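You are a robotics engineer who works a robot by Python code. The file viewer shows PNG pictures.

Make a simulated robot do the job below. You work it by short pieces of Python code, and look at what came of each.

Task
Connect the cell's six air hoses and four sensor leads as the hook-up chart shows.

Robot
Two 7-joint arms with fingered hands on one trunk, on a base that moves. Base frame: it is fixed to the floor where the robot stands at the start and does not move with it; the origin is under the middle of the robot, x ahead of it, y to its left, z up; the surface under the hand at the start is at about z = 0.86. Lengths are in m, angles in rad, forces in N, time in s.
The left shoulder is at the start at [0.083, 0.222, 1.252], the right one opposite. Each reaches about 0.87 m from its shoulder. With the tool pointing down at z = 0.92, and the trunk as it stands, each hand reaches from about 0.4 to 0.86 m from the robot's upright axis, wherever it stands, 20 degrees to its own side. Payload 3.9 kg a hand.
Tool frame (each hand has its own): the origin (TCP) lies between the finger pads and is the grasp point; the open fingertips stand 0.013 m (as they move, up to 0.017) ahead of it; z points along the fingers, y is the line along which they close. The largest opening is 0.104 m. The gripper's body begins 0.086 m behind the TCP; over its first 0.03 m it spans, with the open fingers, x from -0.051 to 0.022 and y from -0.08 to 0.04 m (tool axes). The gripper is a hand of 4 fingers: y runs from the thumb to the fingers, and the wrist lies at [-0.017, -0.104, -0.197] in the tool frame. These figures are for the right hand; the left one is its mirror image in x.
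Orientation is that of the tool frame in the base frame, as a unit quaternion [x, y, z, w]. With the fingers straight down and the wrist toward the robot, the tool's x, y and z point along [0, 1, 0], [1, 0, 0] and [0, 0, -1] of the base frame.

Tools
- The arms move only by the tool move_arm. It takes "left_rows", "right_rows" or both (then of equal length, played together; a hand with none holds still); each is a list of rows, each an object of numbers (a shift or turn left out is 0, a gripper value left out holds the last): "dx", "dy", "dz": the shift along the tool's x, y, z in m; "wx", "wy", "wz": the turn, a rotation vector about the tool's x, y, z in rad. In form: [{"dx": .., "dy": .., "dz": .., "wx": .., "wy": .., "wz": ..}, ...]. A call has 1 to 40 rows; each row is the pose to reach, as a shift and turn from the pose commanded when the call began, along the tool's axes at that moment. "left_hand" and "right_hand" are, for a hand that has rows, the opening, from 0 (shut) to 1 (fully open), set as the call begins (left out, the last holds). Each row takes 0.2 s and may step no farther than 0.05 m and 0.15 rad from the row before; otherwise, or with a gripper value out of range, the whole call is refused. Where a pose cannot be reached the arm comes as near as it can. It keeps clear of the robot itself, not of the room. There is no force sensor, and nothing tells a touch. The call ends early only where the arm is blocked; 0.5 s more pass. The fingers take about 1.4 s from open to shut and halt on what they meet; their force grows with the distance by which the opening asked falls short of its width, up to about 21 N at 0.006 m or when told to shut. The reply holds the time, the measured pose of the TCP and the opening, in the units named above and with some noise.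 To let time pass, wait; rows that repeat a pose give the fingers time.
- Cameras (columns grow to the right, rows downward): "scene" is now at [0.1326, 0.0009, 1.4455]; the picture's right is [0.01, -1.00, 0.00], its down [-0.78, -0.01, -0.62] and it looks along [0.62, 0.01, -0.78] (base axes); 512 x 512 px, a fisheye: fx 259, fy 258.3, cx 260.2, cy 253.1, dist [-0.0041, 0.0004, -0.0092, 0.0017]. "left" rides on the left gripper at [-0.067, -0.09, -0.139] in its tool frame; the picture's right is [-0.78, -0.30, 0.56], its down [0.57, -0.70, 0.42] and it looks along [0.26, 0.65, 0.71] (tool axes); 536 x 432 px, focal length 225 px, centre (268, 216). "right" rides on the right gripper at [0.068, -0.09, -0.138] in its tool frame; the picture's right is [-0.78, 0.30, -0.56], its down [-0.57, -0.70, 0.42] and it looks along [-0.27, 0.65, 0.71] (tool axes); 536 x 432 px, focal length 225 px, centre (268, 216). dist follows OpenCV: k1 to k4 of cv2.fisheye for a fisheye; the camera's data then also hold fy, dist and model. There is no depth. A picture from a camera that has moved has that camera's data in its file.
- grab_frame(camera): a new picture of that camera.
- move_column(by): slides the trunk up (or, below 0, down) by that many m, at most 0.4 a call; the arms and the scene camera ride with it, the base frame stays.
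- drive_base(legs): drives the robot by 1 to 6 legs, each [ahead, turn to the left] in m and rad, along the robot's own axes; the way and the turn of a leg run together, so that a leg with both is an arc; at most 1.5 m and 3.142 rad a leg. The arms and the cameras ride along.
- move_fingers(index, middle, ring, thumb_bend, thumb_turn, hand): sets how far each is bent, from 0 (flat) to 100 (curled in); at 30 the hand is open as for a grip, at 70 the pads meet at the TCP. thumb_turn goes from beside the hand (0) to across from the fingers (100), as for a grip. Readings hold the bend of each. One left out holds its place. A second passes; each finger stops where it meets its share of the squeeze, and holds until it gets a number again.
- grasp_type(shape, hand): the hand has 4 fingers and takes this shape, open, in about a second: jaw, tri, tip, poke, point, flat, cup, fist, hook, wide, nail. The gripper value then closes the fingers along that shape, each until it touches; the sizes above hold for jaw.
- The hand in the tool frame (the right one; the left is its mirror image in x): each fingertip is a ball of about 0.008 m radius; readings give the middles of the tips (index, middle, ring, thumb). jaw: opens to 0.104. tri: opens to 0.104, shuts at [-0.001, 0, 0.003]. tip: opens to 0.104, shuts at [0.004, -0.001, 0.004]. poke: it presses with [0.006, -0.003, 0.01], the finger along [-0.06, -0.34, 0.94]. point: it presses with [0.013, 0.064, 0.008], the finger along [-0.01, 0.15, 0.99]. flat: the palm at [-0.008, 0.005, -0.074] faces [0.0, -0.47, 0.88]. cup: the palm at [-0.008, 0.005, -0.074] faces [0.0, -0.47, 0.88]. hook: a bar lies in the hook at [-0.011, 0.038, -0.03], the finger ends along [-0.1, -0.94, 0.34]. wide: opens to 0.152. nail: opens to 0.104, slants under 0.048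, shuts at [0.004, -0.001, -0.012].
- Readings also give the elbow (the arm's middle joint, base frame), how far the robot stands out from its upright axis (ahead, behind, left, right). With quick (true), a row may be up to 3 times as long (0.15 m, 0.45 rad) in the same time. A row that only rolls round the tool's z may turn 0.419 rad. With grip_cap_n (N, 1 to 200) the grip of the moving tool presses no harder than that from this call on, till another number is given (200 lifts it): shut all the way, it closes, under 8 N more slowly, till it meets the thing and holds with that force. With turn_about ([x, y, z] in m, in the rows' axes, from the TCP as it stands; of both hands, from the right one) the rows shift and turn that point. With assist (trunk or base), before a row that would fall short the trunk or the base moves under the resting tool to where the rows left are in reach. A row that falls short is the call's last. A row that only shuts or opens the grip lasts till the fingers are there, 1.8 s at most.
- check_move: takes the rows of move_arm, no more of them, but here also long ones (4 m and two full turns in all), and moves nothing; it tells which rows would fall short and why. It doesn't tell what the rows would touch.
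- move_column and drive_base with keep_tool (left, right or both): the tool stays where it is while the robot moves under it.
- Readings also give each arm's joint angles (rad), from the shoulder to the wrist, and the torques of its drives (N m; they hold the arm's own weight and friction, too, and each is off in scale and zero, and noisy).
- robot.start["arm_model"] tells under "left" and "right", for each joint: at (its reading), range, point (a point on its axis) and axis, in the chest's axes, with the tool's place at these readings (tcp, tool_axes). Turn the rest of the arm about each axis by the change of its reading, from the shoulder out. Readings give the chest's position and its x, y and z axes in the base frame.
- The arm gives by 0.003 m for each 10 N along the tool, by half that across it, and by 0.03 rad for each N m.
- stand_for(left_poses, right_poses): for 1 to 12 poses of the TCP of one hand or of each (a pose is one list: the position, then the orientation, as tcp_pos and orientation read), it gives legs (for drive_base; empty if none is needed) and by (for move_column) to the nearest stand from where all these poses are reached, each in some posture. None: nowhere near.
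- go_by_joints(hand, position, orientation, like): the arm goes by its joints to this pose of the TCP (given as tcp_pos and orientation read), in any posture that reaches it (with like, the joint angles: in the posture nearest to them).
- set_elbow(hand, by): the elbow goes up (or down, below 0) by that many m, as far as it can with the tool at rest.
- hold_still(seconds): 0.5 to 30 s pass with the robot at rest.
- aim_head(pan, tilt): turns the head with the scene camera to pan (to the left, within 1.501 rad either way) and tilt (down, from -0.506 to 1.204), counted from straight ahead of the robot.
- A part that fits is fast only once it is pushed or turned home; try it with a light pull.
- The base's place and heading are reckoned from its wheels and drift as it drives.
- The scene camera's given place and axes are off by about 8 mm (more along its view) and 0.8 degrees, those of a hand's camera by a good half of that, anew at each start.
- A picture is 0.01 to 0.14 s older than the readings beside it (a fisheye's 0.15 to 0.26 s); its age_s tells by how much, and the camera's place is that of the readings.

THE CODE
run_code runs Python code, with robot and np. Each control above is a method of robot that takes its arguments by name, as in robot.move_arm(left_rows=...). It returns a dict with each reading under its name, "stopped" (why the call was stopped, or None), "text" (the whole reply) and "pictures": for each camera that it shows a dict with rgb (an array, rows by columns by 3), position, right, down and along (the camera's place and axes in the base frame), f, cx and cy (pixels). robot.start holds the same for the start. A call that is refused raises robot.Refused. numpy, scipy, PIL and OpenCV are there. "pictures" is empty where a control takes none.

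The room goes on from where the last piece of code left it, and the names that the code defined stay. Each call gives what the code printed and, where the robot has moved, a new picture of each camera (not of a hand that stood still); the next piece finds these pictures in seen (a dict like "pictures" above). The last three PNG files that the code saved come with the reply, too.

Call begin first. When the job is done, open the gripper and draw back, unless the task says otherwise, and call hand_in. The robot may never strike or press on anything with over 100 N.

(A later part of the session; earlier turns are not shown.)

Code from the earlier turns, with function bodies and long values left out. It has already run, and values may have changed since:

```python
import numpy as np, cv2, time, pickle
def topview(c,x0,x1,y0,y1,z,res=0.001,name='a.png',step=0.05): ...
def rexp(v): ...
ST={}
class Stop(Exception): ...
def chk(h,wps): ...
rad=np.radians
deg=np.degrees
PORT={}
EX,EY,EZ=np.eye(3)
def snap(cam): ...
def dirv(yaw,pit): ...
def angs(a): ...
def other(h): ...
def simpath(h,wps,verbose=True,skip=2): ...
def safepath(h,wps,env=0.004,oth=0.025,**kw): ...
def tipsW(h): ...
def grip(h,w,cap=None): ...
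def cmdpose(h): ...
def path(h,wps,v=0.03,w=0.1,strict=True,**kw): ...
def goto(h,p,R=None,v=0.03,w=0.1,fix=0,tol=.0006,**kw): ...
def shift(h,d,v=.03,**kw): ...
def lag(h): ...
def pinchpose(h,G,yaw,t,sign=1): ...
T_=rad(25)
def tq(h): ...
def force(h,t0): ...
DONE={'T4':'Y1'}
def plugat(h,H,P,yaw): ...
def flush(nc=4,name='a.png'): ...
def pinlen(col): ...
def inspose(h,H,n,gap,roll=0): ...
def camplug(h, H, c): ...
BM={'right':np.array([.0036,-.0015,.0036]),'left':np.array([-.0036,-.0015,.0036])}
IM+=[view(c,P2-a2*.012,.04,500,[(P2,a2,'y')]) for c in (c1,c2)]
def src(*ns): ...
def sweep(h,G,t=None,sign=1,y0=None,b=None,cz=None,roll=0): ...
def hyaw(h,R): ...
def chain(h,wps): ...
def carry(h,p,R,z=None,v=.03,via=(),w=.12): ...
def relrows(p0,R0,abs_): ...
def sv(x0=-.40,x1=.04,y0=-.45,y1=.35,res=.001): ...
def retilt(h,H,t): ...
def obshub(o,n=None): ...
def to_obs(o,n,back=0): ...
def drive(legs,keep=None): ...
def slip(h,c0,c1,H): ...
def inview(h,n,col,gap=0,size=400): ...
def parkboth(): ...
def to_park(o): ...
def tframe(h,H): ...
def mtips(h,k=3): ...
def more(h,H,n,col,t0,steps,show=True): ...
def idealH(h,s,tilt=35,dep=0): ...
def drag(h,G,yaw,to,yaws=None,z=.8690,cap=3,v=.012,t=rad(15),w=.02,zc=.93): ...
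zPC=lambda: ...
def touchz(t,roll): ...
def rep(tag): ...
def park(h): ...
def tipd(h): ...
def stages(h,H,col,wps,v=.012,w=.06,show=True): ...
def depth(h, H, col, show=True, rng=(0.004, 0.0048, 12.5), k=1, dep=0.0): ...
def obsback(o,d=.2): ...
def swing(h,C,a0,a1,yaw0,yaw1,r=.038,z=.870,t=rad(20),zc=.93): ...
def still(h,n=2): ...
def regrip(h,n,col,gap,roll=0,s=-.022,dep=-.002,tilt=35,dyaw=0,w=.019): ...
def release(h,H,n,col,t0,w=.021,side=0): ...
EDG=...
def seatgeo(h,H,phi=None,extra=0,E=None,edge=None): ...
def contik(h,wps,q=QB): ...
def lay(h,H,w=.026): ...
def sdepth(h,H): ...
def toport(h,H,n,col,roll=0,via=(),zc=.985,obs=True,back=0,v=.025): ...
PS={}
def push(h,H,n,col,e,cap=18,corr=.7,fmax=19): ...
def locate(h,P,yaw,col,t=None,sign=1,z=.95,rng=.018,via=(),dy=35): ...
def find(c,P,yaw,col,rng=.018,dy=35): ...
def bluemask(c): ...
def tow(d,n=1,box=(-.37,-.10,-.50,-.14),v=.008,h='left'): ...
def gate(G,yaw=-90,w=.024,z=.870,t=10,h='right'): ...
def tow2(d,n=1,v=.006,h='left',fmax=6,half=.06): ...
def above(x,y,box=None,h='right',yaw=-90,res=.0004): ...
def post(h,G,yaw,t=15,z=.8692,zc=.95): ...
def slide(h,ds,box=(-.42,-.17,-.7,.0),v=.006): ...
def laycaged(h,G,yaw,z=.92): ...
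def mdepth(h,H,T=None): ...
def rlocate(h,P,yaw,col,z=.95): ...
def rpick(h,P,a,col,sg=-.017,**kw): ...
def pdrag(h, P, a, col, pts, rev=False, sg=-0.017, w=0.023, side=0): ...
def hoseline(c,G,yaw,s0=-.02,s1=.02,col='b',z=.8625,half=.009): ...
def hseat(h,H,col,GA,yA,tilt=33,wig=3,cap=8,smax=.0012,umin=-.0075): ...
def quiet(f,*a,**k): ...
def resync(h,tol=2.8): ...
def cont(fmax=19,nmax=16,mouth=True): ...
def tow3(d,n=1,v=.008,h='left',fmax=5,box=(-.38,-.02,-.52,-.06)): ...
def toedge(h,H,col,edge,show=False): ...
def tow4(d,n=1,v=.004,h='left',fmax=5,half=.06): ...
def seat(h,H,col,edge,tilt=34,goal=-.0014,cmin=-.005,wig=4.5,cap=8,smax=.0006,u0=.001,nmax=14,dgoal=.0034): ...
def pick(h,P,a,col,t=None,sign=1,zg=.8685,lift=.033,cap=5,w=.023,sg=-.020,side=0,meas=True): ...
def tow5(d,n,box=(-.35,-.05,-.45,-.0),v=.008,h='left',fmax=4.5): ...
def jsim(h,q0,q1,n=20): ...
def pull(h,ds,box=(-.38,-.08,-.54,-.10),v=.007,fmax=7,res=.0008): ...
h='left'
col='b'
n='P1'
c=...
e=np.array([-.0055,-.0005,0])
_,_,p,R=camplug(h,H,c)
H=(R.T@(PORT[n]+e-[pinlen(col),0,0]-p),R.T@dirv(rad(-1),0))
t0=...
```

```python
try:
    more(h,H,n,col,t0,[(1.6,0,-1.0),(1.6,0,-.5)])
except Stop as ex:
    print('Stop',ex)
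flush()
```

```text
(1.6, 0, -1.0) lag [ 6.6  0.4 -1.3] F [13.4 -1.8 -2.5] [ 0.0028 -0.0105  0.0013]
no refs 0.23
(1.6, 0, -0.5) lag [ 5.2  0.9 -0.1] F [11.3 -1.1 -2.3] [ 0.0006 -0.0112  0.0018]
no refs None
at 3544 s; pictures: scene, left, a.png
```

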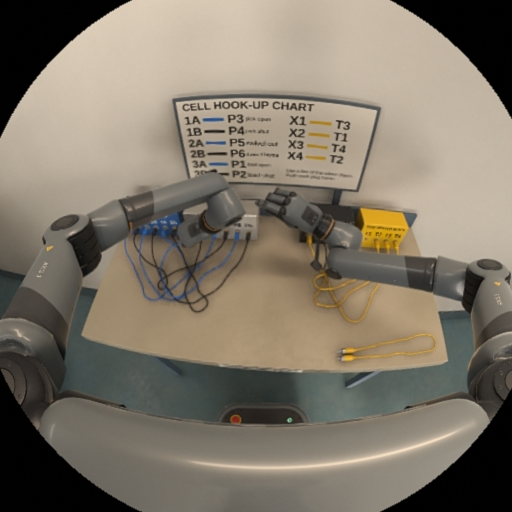

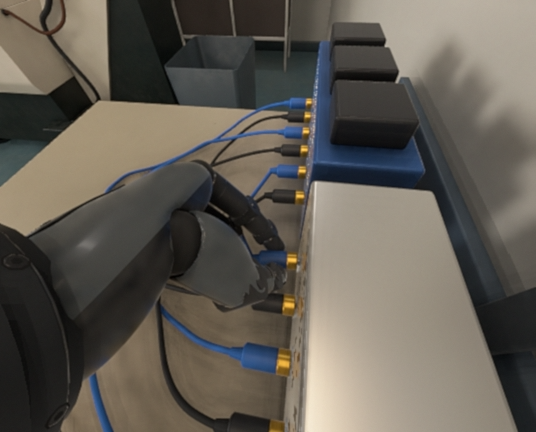

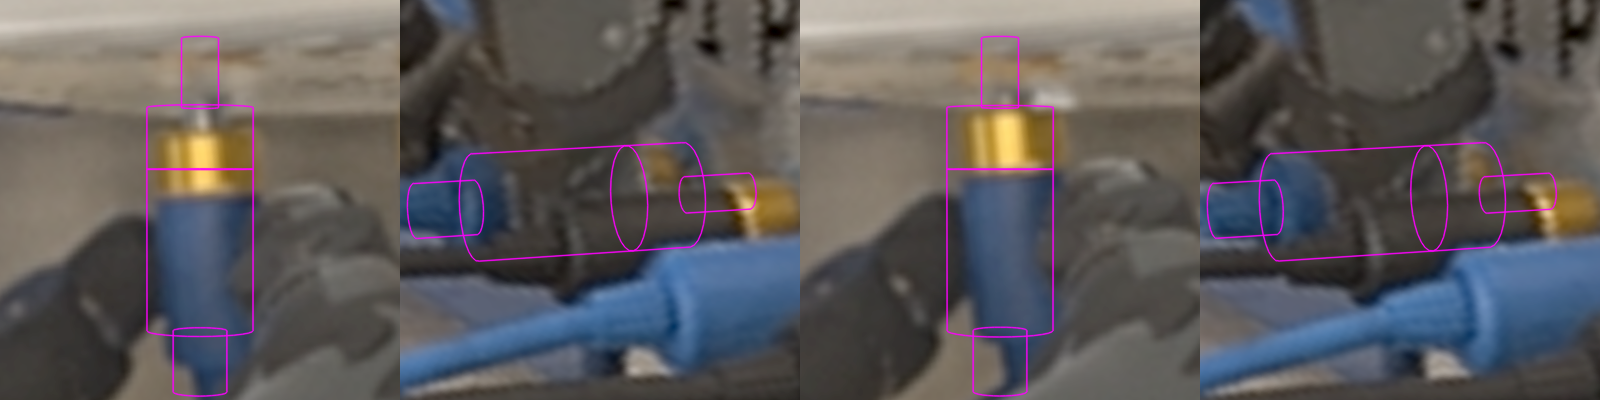

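```python
try:
    more(h,H,n,col,t0,[(1.8,.8,0),(1.6,.3,0)])
except Stop as ex:
    print('Stop',ex)
flush()
```

```text
(1.8, 0.8, 0) lag [6.6 0.1 0.1] F [13.1  0.6 -2.8] [ 0.0006 -0.0112  0.0018]
no refs None
(1.6, 0.3, 0) lag [8.  0.5 0. ] F [14.5 -0.4 -2.8] [ 0.0006 -0.0112  0.0018]
no refs None
at 3545 s; pictures: scene, a.png
```

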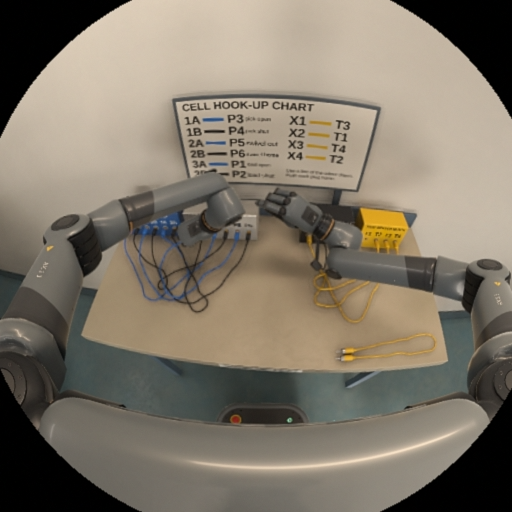

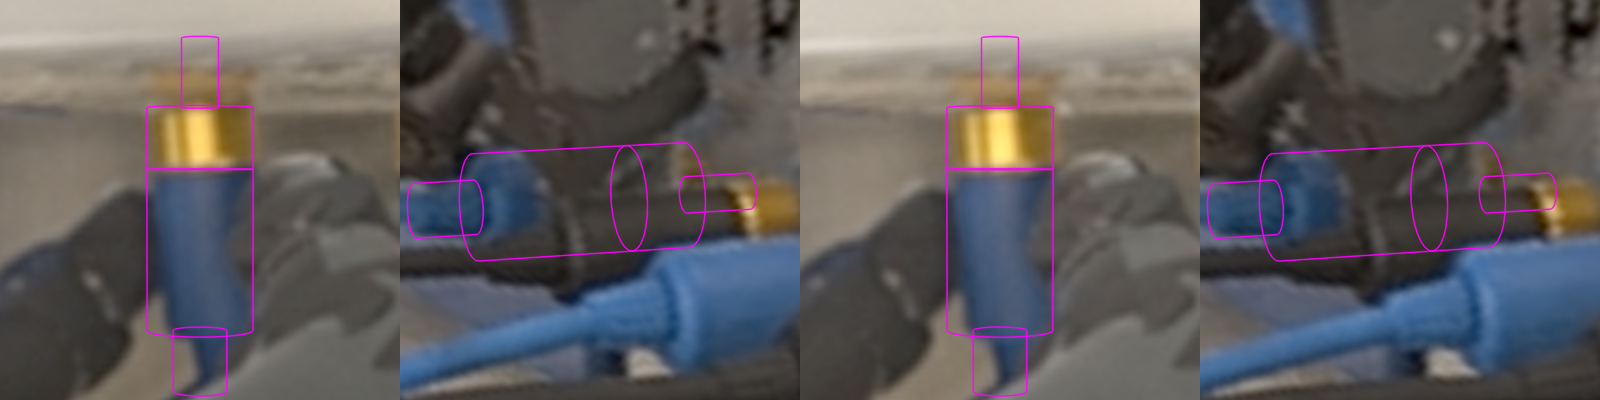

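```python
try:
    release(h,H,n,col,t0,w=.019); DONE[n]='B3'
    shift(h,[0,0,.04]); carry(h,*park(h),z=1.0); to_park(other(h))
except Stop as ex:
    print('Stop',ex)
sv(-.40,.04,-.72,-.10,.0008)
print(ST['left_joint angles'],ST['right_joint angles'])
flush()
```

```text
pull F [-10.1  -0.3  -2.5] from [-0.6 -0.8 -3. ] moved -3.2
[1.115, 2.157, -1.419, 1.93, -1.976, 1.159, -0.852] [0.887, 2.155, -1.206, 1.913, -1.932, 1.129, -0.843]
at 3567 s; pictures: scene, right, left, a.png
```

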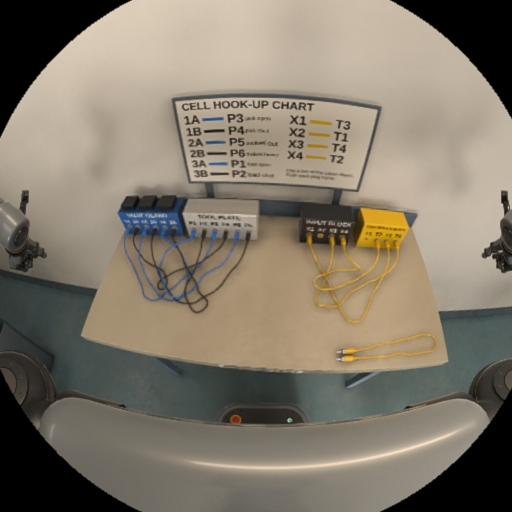

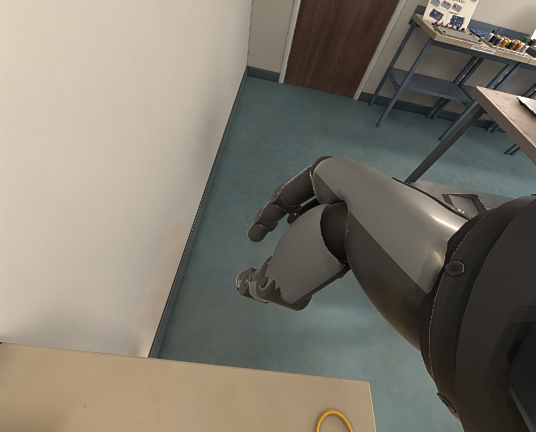

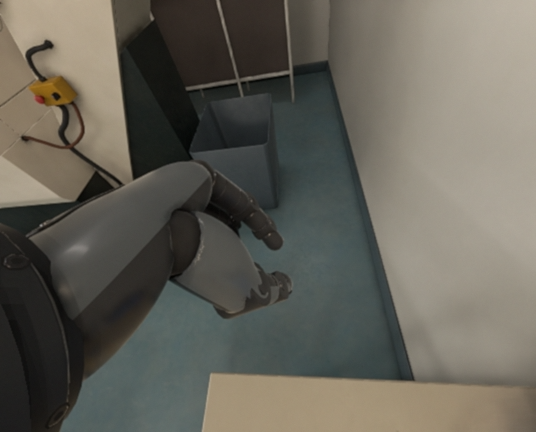

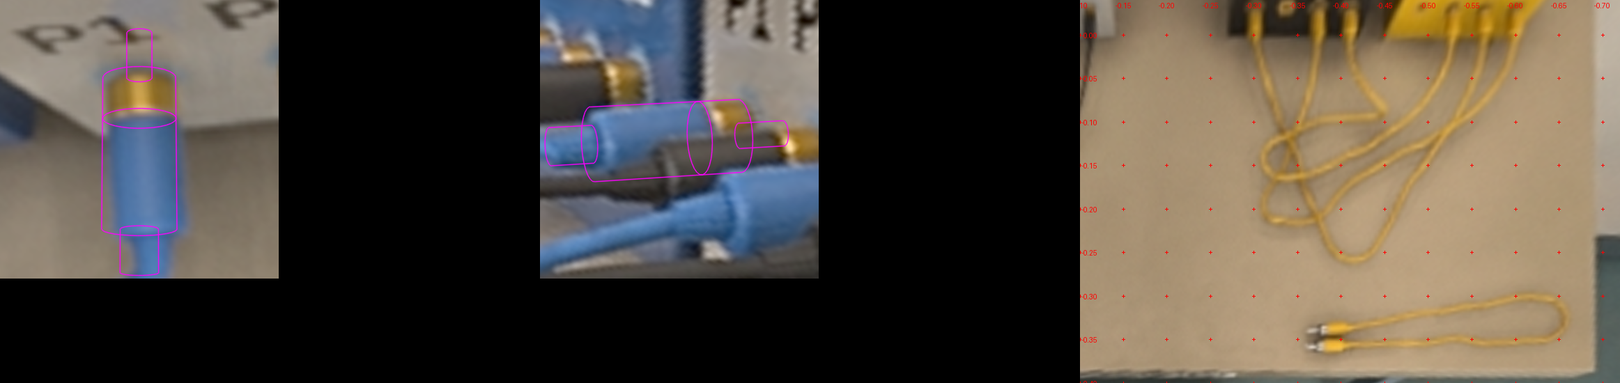

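```python
h='right'; col='y'
for G in ([-.34,-.39],[-.30,-.36],[-.29,-.25],[-.335,-.49]): print(G,sweep('right',G))
try:
    grip(h,0,cap=8)
    carry(h,*pinchpose(h,np.array([-.33,-.50,.93]),rad(20),rad(15)),z=.99)
    c=snap(h); IM.append(np.array(topview(c,-.40,-.22,-.68,-.32,.866,.0003,None)))
except Stop as ex: print('Stop',ex)
flush()
```

```text
[-0.34, -0.39] -200:0.43 -180:0.55 -160:0.65 -140:0.72 -120:0.73 -100:0.63 -80:0.57 -60:0.54 -40:0.53 -20:0.44 0:0.34 20:0.24 40:0.13
[-0.3, -0.36] -200:0.52 -180:0.66 -160:0.77 -140:0.84 -120:0.70 -100:0.60 -80:0.54 -60:0.51 -40:0.51 -20:0.50 0:0.44 20:0.34 40:0.21 60:0.09
[-0.29, -0.25] -200:0.29 -180:0.59 -160:0.83 -140:0.91 -120:0.74 -100:0.62 -80:0.54 -60:0.50 -40:0.49 -20:0.50 0:0.52 20:0.49 40:0.45 60:0.34 80:0.23
[-0.335, -0.49] 
sim right: env 0.087 other 0.588 jmar 0.03 err 0.0915 [ 0.37  1.65 -0.89  2.48 -2.42  1.7  -0.27]
right hand would fall short: row 2 (row 2: joint 2, 4 at its end (1 is at the shoulder); short by 0.06 m and 0.052 rad; another posture of the arm reaches the last pose; with assist the robot looks for a place from which the rows are in reach)
Stop path refused
at 3568 s; pictures: scene, right
```

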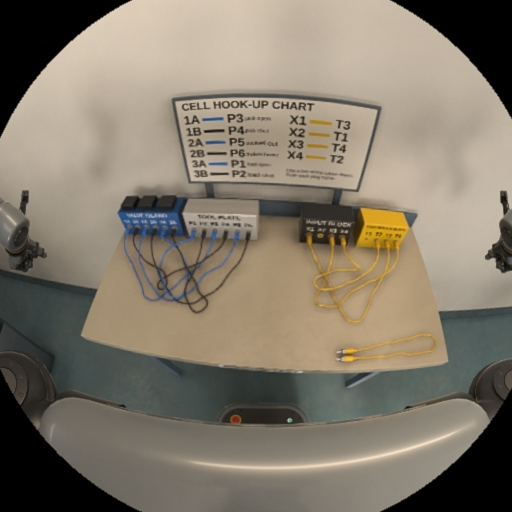

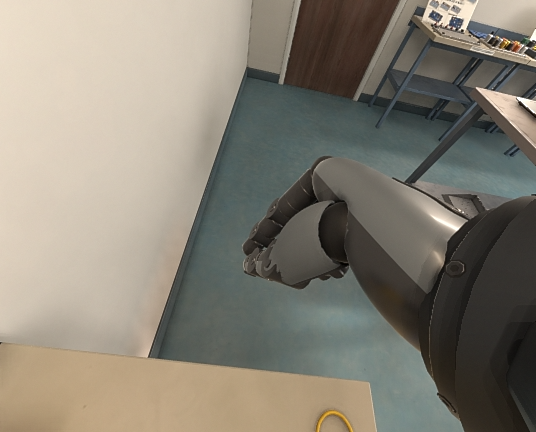

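```python
for G in ([-.34,-.39],[-.30,-.36],[-.29,-.25],[-.335,-.49]): print(G,'L',sweep('left',G,y0=40))
print('R',sweep('right',[-.335,-.49],y0=-90,t=rad(15)))
try:
    carry(h,*pinchpose(h,np.array([-.25,-.46,.96]),rad(-170),rad(20)),z=.99,via=[pinchpose(h,np.array([-.25,-.55,1.0]),rad(-80),T_)])
    c=snap(h); IM.append(np.array(topview(c,-.40,-.22,-.68,-.32,.866,.0003,None)))
except Stop as ex: print('Stop',ex)
flush()
```

```text
[-0.34, -0.39] L 
[-0.3, -0.36] L 
[-0.29, -0.25] L -200:0.15 -180:0.18 -160:0.28 -140:0.42 -120:0.08 -100:0.21 -80:0.48 -60:0.46 -40:0.39 -20:0.33 0:0.30 20:0.28 40:0.30 60:0.33 80:0.40 100:0.51 120:0.67 140:0.83 160:0.72 180:0.42 200:0.33 220:0.43 240:0.32 260:0.32 280:0.42
[-0.335, -0.49] L 
R -200:0.39 -180:0.54 -160:0.64 -140:0.69 -120:0.71 -100:0.64 -80:0.55 -60:0.49 -40:0.46 -20:0.35 0:0.23 20:0.11
at 3576 s; pictures: scene, right, a.png
```

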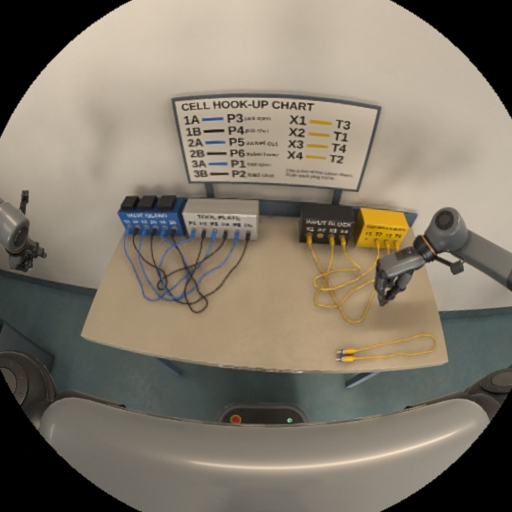

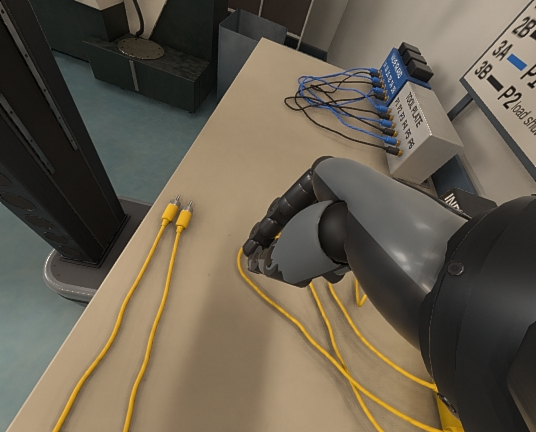

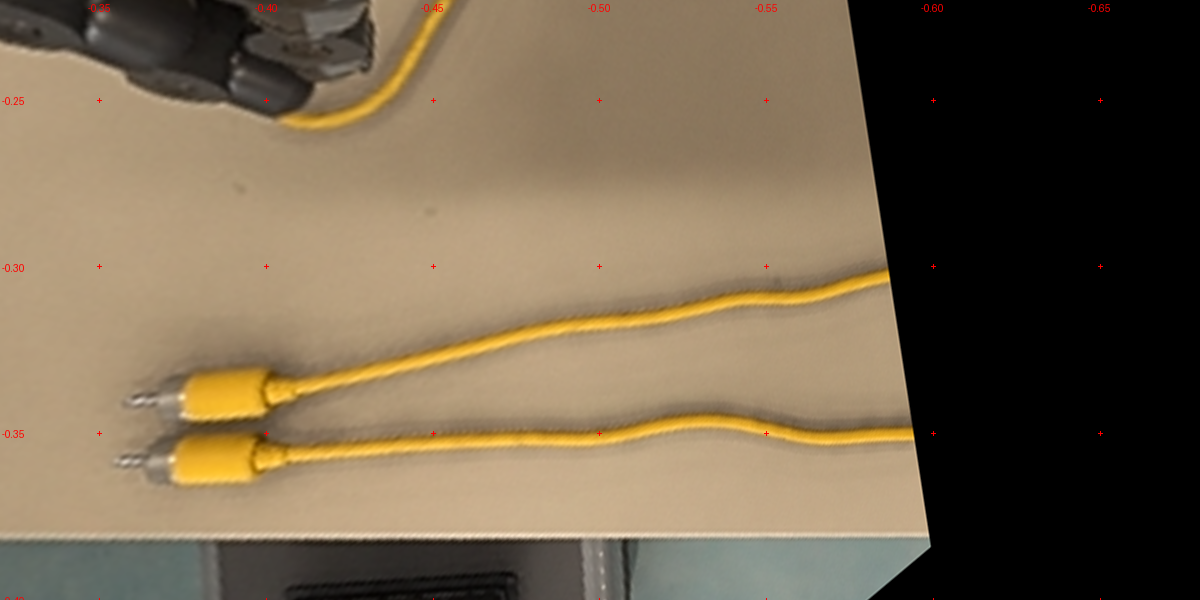

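```python
try:
    post(h,[-.3355,-.49],-178,z=.8688,zc=.93)
    IM.clear(); tL=tq(h)
    for d in ([.025,.003,0],[.02,.008,0],[.015,.008,0]):
        p0,R=cmdpose(h); safepath(h,[(p0+d,R)],v=.005); print(force(h,tL))
        IM.append(np.array(topview(snap('scene'),-.40,-.22,-.68,-.30,.866,.0007,None)))
except Stop as ex: print('Stop',ex)
flush()
```

```text
post [ 0.7  0.4 -1.1] [[-0.3364 -0.4858  0.8714]
 [-0.3296 -0.4941  0.8706]]
[ 0.4 -0.6  1.6]
[ 1.3 -0.6  1.6]
[1.6 1.2 0.3]
at 3587 s; pictures: scene, right, a.png
```

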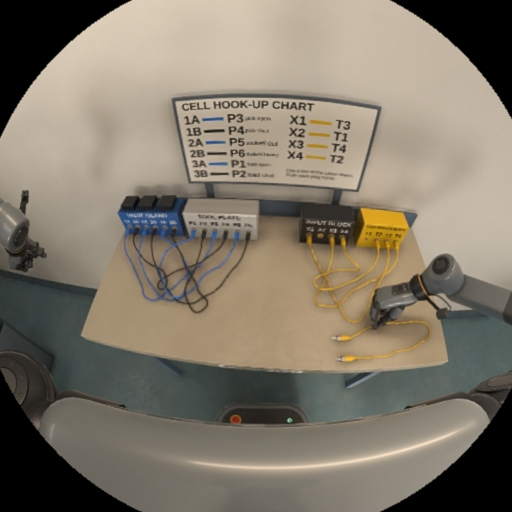

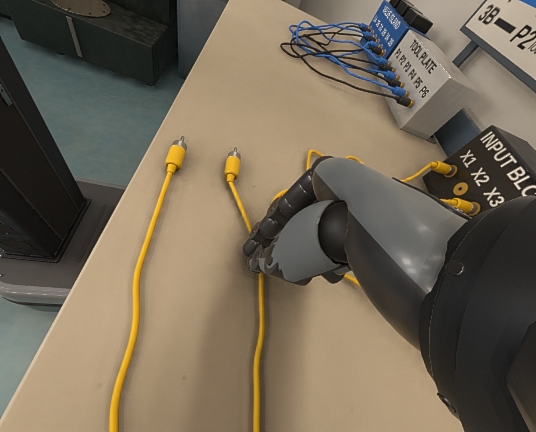

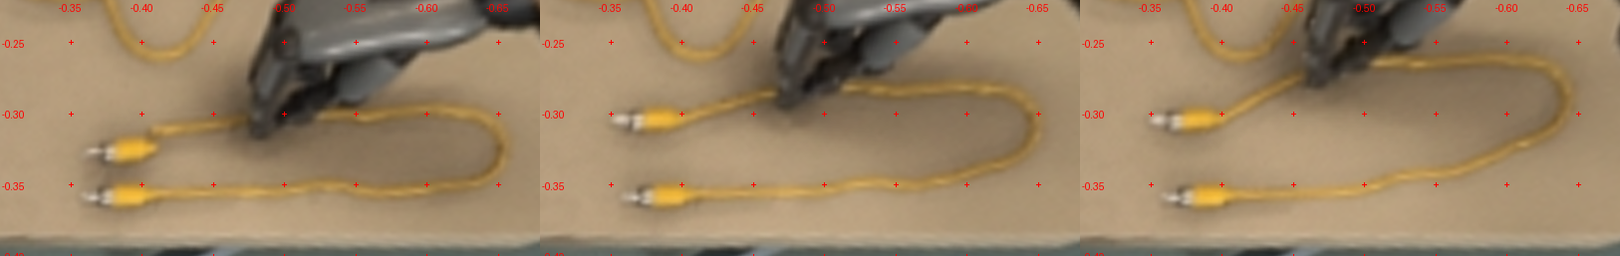

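```python
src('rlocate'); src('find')
try:
    shift(h,[-.006,0,0],v=.004); shift(h,[0,0,.05],v=.012)
    P,a,ok=rlocate(h,[-.304,-.366],rad(90),col); print(P,deg(angs(a)),ok)
except Stop as ex: print('Stop',ex)
flush()
```

```text
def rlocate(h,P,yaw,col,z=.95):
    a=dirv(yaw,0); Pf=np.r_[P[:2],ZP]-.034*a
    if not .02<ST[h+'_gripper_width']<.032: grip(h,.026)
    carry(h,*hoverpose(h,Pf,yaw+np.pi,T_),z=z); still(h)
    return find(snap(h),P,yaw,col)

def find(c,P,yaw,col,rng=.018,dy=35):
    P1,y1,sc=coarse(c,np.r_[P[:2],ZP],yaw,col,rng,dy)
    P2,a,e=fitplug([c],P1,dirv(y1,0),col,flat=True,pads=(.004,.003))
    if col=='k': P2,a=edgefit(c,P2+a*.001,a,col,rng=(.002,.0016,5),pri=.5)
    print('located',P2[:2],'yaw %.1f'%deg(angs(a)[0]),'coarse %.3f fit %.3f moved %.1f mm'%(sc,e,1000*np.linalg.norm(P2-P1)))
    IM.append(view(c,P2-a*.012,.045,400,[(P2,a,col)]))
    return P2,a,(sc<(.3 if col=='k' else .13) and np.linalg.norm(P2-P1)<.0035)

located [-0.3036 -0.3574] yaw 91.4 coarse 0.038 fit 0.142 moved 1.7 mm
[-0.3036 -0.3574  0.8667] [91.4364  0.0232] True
at 3597 s; pictures: scene, right, a.png
```

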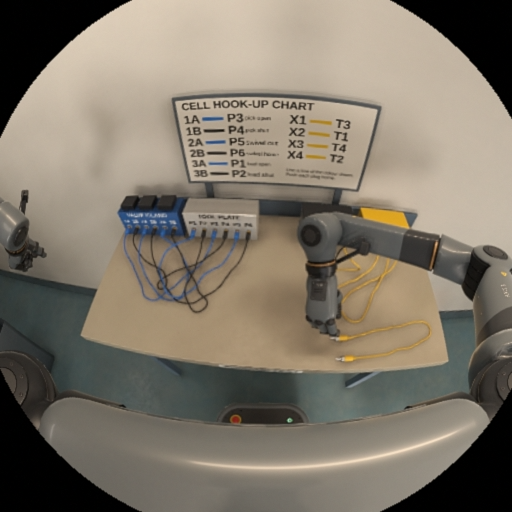

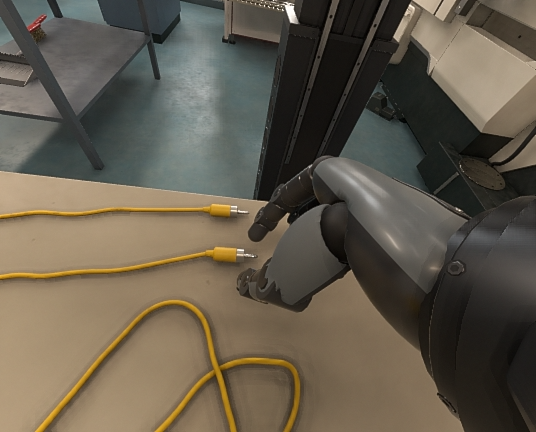

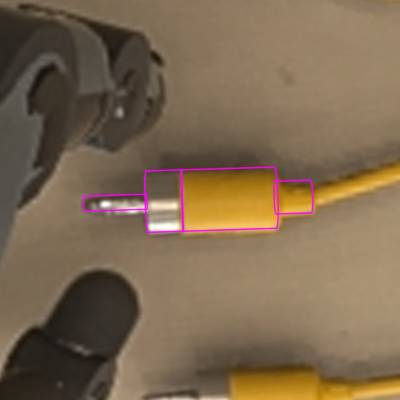

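```python
try:
    P2_,a2_,ok=find(snap(h),[-.3585,-.365],rad(92),col)
    if ok:
        carry(h,*pinchpose(h,np.r_[(P2_-.017*a2_)[:2],.90],angs(a2_)[0]+np.pi,T_))
        pdrag(h,P2_,a2_,col,[(-.345,-.32,85),(-.322,-.245,72)],rev=True,w=.025)
except Stop as ex: print('Stop',ex)
sv(-.40,-.10,-.72,-.15,.0008)
flush()
```

```text
located [-0.356  -0.3688] yaw 90.3 coarse 0.033 fit 0.110 moved 0.8 mm
closed 24.1
 slid -0.345 -0.32 85 23.4 [-1.4  0.3 -1.5]
 slid -0.322 -0.245 72 23.4 [-1.1  0.4 -0.9]
at 3612 s; pictures: scene, right, a.png
```

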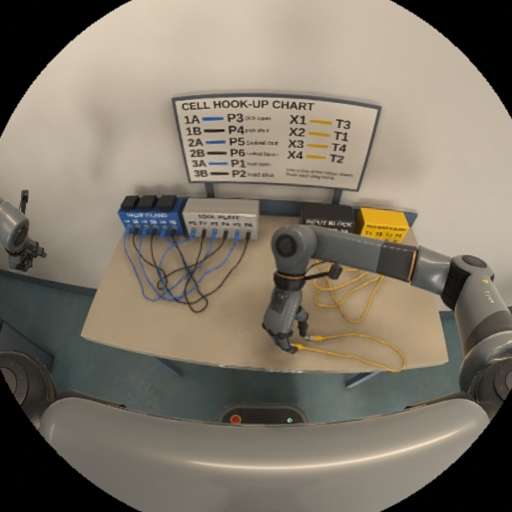

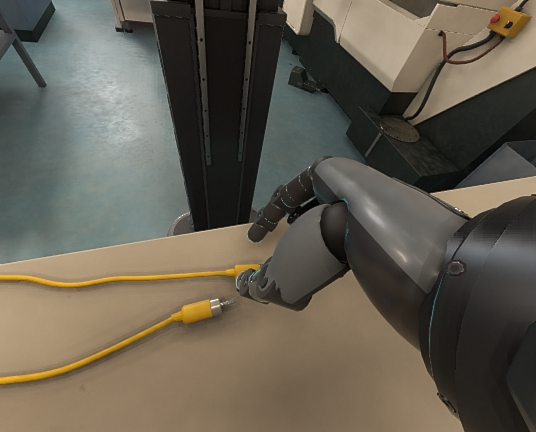

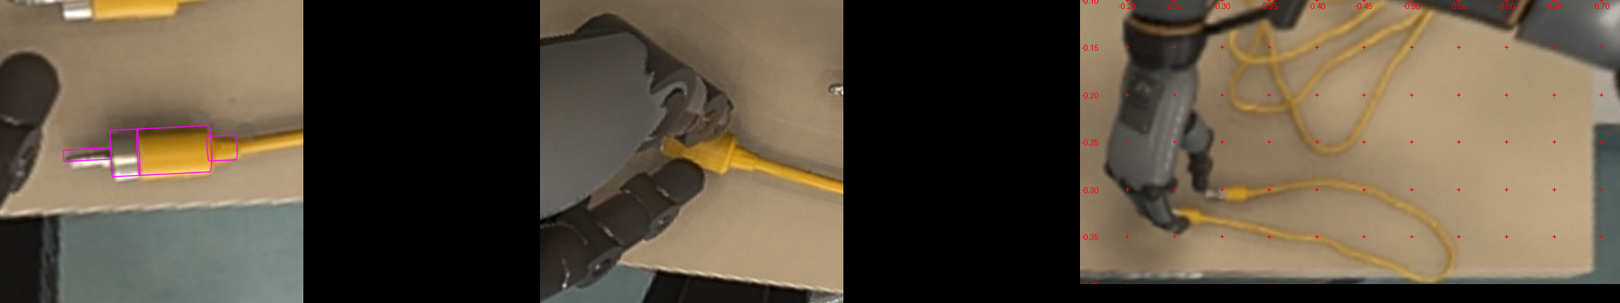

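```python
try:
    P,a,ok=find(snap(h),[-.305,-.295],rad(95),col)
    if ok:
        carry(h,*pinchpose(h,np.r_[(P-.017*a)[:2],.905],angs(a)[0]+np.pi,T_))
        pdrag(h,P,a,col,[(-.275,-.272,78),(-.235,-.235,60)],rev=True,w=.023)
except Stop as ex: print('Stop',ex)
sv(-.42,-.10,-.72,-.10,.0008)
flush()
```

```text
located [-0.3044 -0.2693] yaw 91.4 coarse 0.161 fit 0.114 moved 7.7 mm
at 3615 s; pictures: a.png
```

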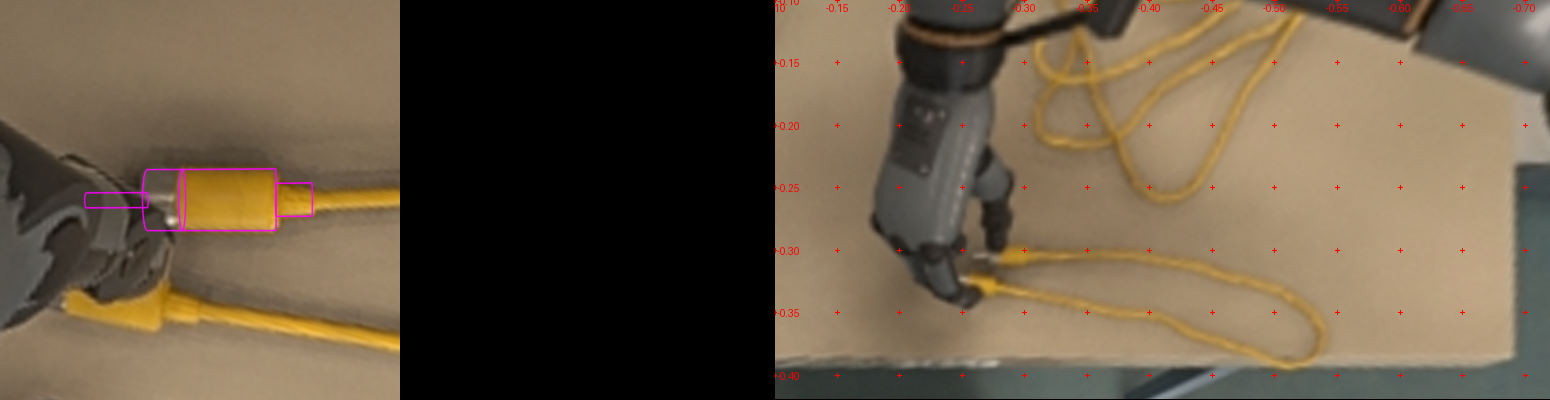

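```python
try:
    P,a,ok=rlocate(h,[-.3044,-.268],rad(91),col,z=None)
    if ok:
        carry(h,*pinchpose(h,np.r_[(P-.017*a)[:2],.905],angs(a)[0]+np.pi,T_))
        P1_,a1_,ok=find(snap(h),P,angs(a)[0],col) if False else (P,a,ok)
        pdrag(h,P,a,col,[(-.27,-.252,78),(-.225,-.228,60)],rev=True,w=.023,side=.003,sg=-.019)
except Stop as ex: print('Stop',ex)
sv(-.42,-.10,-.72,-.10,.0008)
flush()
```

```text
located [-0.3039 -0.2693] yaw 89.1 coarse 0.028 fit 0.118 moved 1.0 mm
closed 24.1
 slid -0.27 -0.252 78 24.1 [-1.5  0.8 -1.4]
 slid -0.225 -0.228 60 24.8 [-1.7 -0.  -1. ]
at 3630 s; pictures: scene, right, a.png
```

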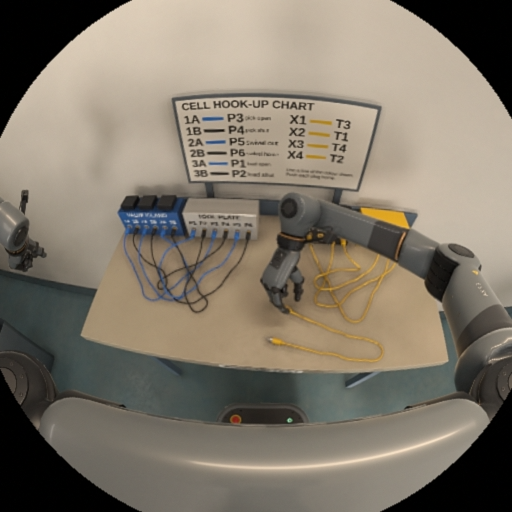

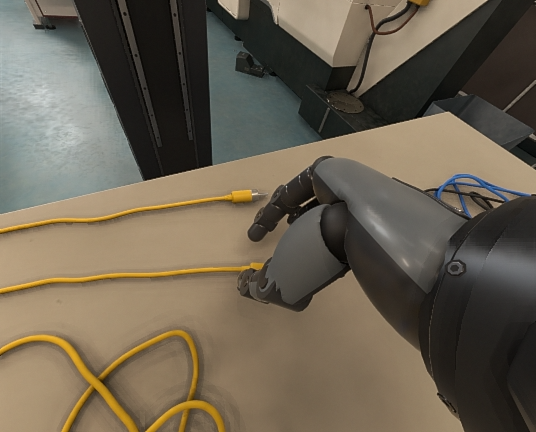

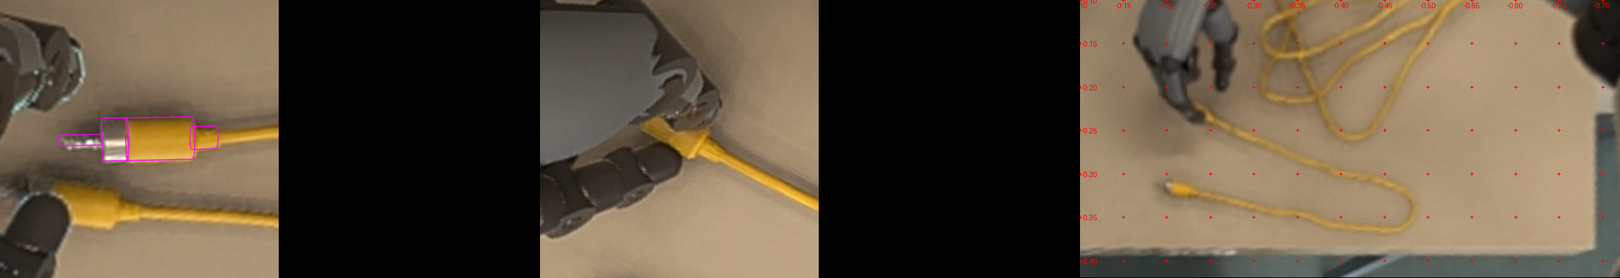

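```python
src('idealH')
try:
    shift(h,[0,0,.04],v=.015)
    P,a,ok=locate(h,[-.222,-.218],rad(60),col,z=.96,via=[pinchpose(h,np.array([-.22,-.25,.96]),rad(-30),T_)])
    print(P,deg(angs(a)),ok,ST['right_joint angles'])
    Hi=idealH(h)
    for y in (-.31,-.34,-.37):
        EDG['Pf']=([0,y,.965],90,-38)
        p,R,d,off,_=seatgeo(h,retilt(h,Hi,rad(34)),edge='Pf'); R0=rexp(EZ*rad(90))@inspose(h,Hi,'X1',0)[1]
        W=chain(h,[(np.r_[-.10,p[1],.95],R0),(np.r_[-.06,p[1],.99],R),(p+d*.022,R),(p,R)])
        print(y,chk(h,W).split('\n')[0][:100]); simpath(h,W)
except Stop as ex: print('Stop',ex)
flush()
```

```text
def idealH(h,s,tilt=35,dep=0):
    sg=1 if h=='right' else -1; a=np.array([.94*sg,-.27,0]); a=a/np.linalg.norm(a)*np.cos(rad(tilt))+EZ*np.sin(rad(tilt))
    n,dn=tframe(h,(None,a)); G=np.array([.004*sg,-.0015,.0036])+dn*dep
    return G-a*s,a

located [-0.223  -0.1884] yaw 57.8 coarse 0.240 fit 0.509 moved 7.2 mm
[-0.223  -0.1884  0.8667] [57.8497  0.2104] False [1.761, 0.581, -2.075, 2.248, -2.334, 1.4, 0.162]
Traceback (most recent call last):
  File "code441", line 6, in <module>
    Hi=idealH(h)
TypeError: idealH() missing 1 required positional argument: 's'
at 3643 s; pictures: scene, right
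```

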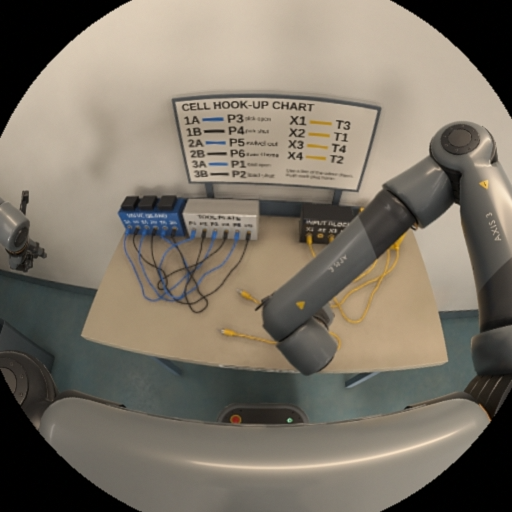

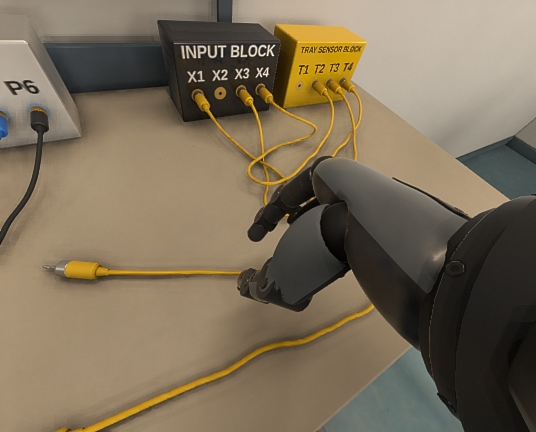

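```python
IM.clear()
for k in range(2):
    c=snap(h); IM.append(np.array(topview(c,-.36,-.08,-.30,.02,.866,.0006,None)))
    if k==0: still(h,5)
sv(-.42,-.05,-.5,.1,.0011)
flush()
```

```text
at 3647 s; pictures: scene, a.png
```

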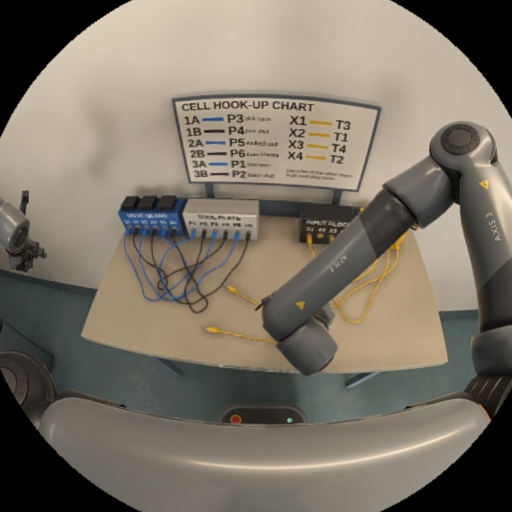

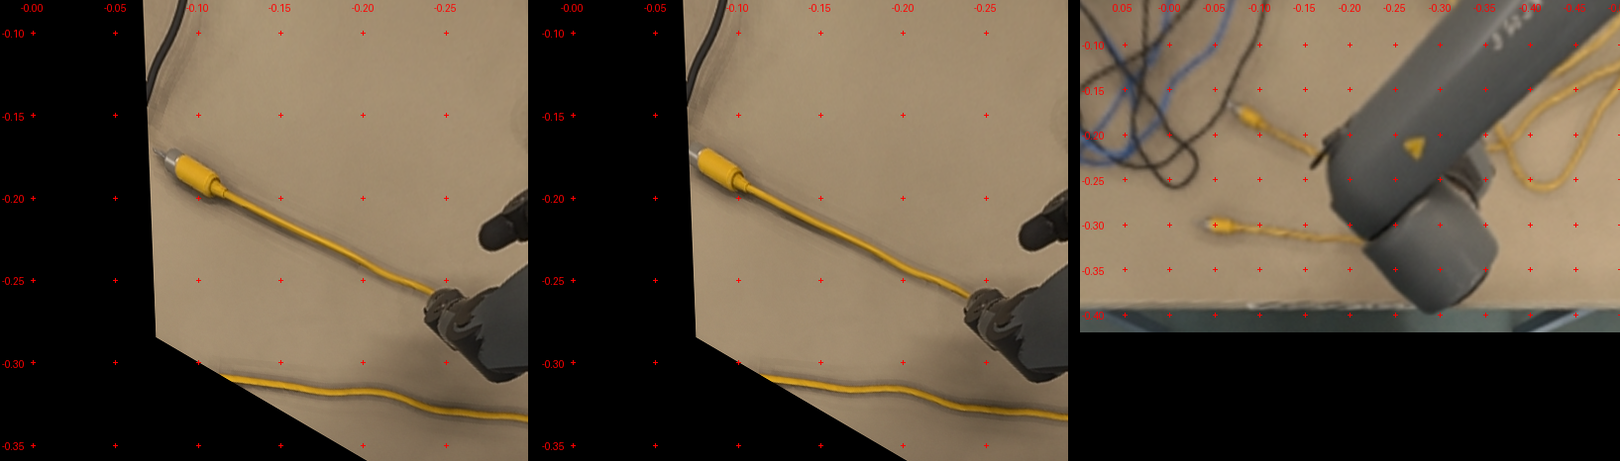

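```python
try:
    grip(h,0,cap=8)
    p,R=pinchpose(h,np.array([-.272,-.16,.8688]),rad(0),rad(15))
    safepath(h,chain(h,[(p+[0,0,.025],R)]),v=.045,w=.14)
    c=snap(h); IM.append(np.array(topview(c,-.36,-.08,-.30,.05,.866,.0007,None)))
    t0=tq(h); goto(h,p+[0,0,.0008],R,v=.008); print(force(h,t0),np.round(tipsW(h),4))
except Stop as ex: print('Stop',ex)
sv(-.42,-.05,-.5,.15,.001)
flush()
```

```text
[0.6 0.6 0.6] [[-0.2672 -0.1644  0.8716]
 [-0.2724 -0.1522  0.8713]]
at 3653 s; pictures: scene, right, a.png
```

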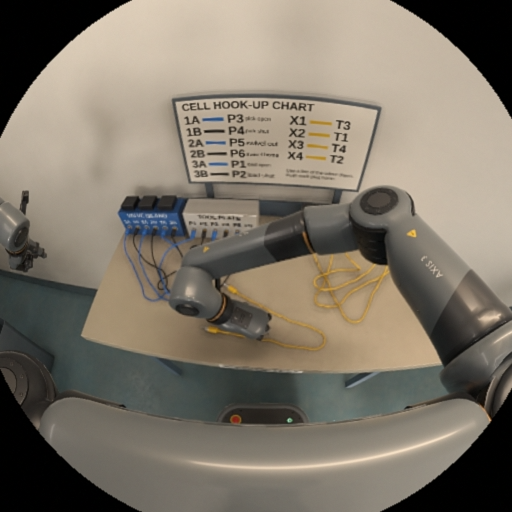

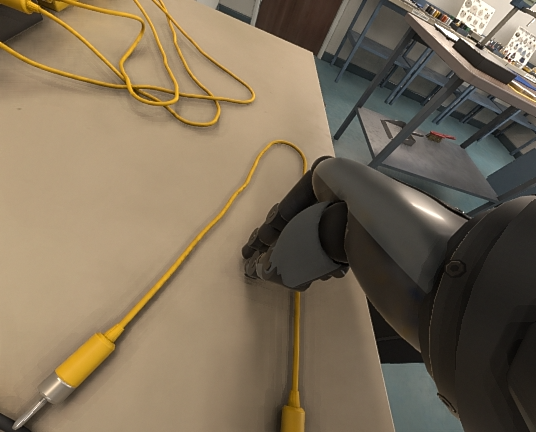

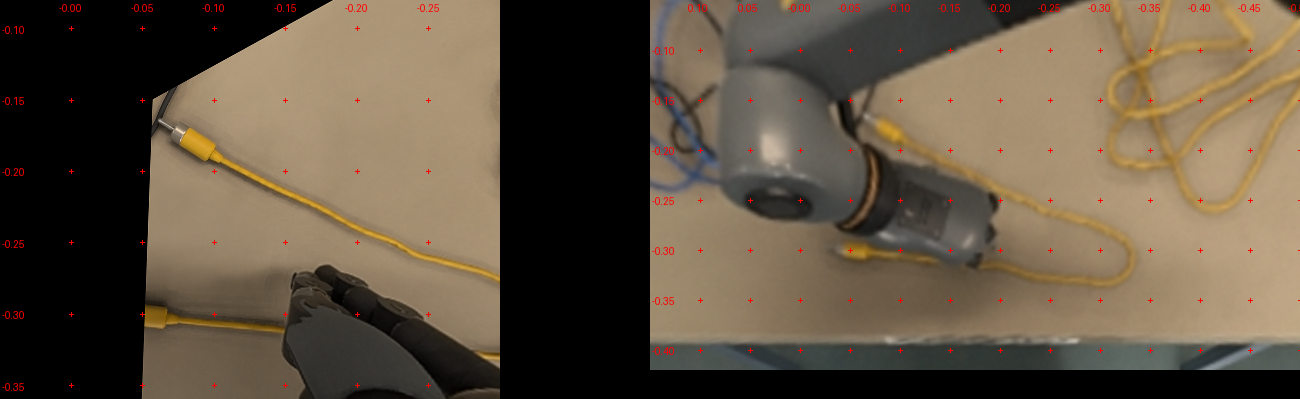

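```python
cs=[]
for k in range(3):
    c=snap(h); cs.append(c); IM.append(np.array(topview(c,-.36,-.12,-.36,-.03,.866,.0007,None)))
    if k<2: still(h,5)
for c in cs: print(quiet(find,c,[-.172,-.073],rad(58),col)[0]); IM.pop()
print(sweep('right',[-.18,-.09]))
flush()
```

```text
[-0.1723 -0.0716  0.8667]
[-0.1723 -0.0715  0.8667]
[-0.1723 -0.0715  0.8667]
-20:0.13 0:0.26 20:0.37 40:0.48 60:0.58 80:0.55 100:0.37 120:0.38 140:0.46 160:0.15 180:0.13 200:0.12 220:0.03
at 3658 s; pictures: scene, a.png
```

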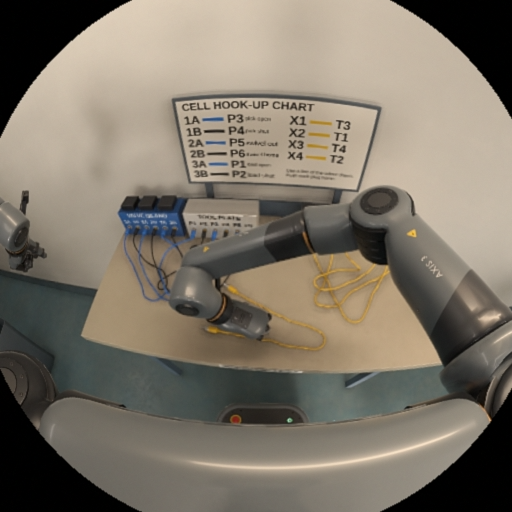

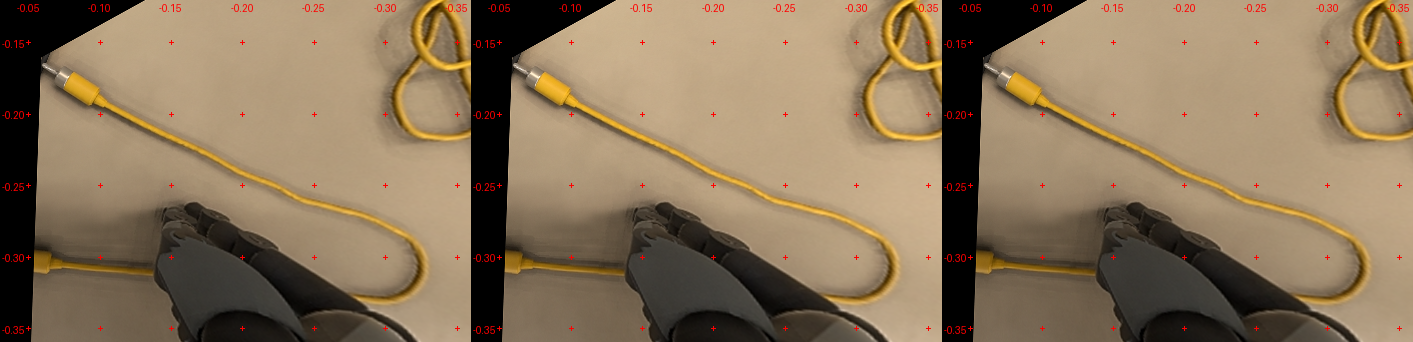

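```python
try:
    shift(h,[0,0,.04],v=.02)
    P,a,ok=locate(h,[-.1723,-.0715],rad(58),col,z=.93)
    if ok:
        H=pick(h,P,a,col,lift=.015,sg=-.018,w=.025); print(mdepth(h,H)[0]*1000,ST['right_joint angles'])
except Stop as ex: print('Stop',ex)
sv(-.42,-.05,-.5,.25,.0012)
flush()
```

```text
located [-0.1714 -0.072 ] yaw 57.2 coarse 0.033 fit 0.061 moved 0.7 mm
down 2 [-1.3  0.  -0.7] [ 1.3  0.7 -4.4] closed 0.0065 25.7 -5.3 | 0.0053 24.1 -5.2 | 24.1 -2.5 | 24.7 -1.1 | 26.1 -1.4 | 26.1 0.7 | 26.1 -0.3 | up 0.0033 26.1
edge ds -1.5 dy -1.2 dyaw 5.2 score 0.48
off by height 4.6
4.001895383810301 [1.721, 0.182, -1.925, 1.56, -2.07, 1.314, -0.115]
at 3677 s; pictures: scene, right, a.png
```

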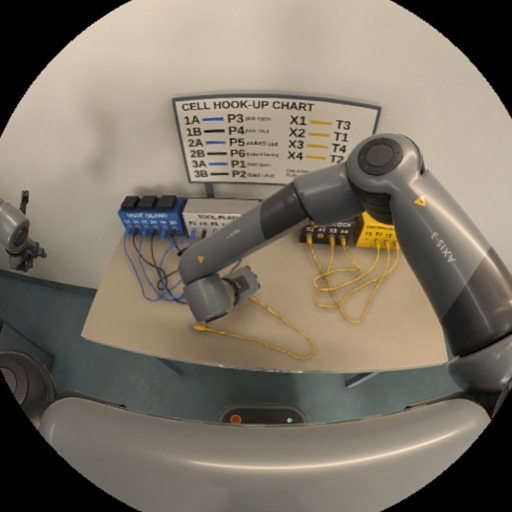

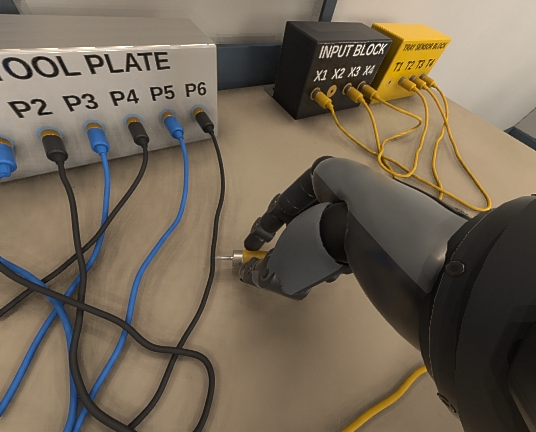

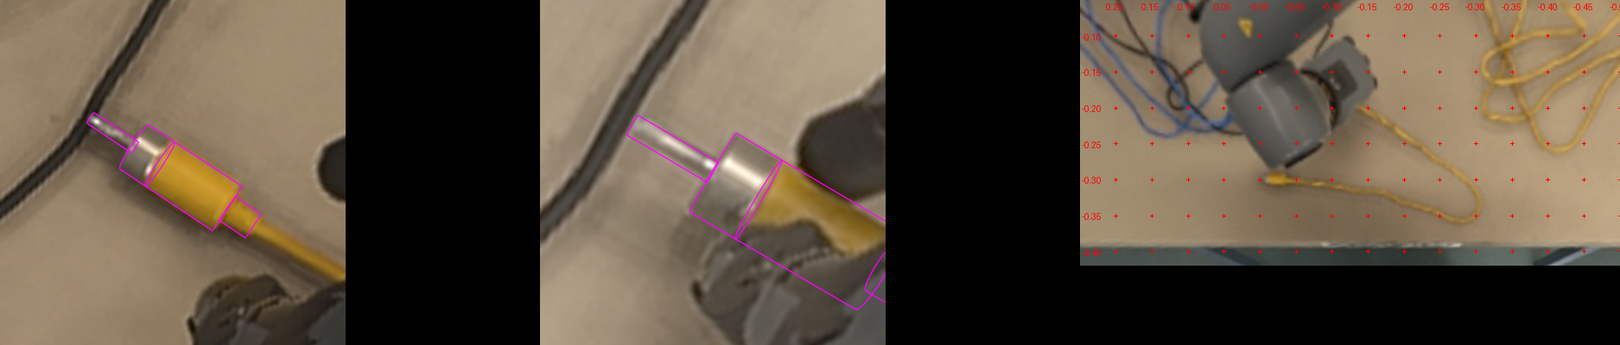

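```python
try:
    p,R,d,off,_=seatgeo(h,retilt(h,H,rad(34)),edge='Pr'); R0=inspose(h,H,'X1',0)[1]
    W0=[plugat(h,H,[-.14,-.13,.90],rad(45)),plugat(h,H,[-.09,-.185,.925],rad(20))]
    W=chain(h,W0+[(np.r_[-.11,-.198,.955],R0),(p+[-.06,0,0]+d*.028,R),(p+d*.022,R),(p,R)])
    t=chk(h,W).split('\n')[0]; print(t[:200]); simpath(h,W)
    if t.startswith('every row'):
        stages(h,H,col,W0,show=False)
        toedge(h,H,col,'Pr'); print(ST['right_joint angles'])
except Stop as ex: print('Stop',ex)
sv(-.42,-.05,-.5,.25,.0012)
flush()
```

```text
every row is in reach
sim right: env 0.022 other 0.298 jmar 0.35 err 0.0000 [ 1.58  0.45 -1.68  1.01 -1.55  1.18  0.09]
 at [-0.155 -0.144  0.906] tips 26.1 0.0033 [ 0.02 -0.02  0.99]
 at [-0.109 -0.192  0.931] tips 26.1 0.0033 [-0.   -0.13  0.93]
 at [-0.109 -0.198  0.955] tips 26.1 0.0033 [0.   0.11 0.97]
 at [-0.049 -0.159  0.993] tips 26.1 0.0033 [-0.05  1.99  0.83]
 at [ 0.011 -0.156  0.989] tips 24.3 0.0033 [0.02 2.13 0.83]
no ports
[1.559, 0.517, -1.592, 1.08, -1.621, 1.248, 0.082]
at 3687 s; pictures: scene, right, a.png
```

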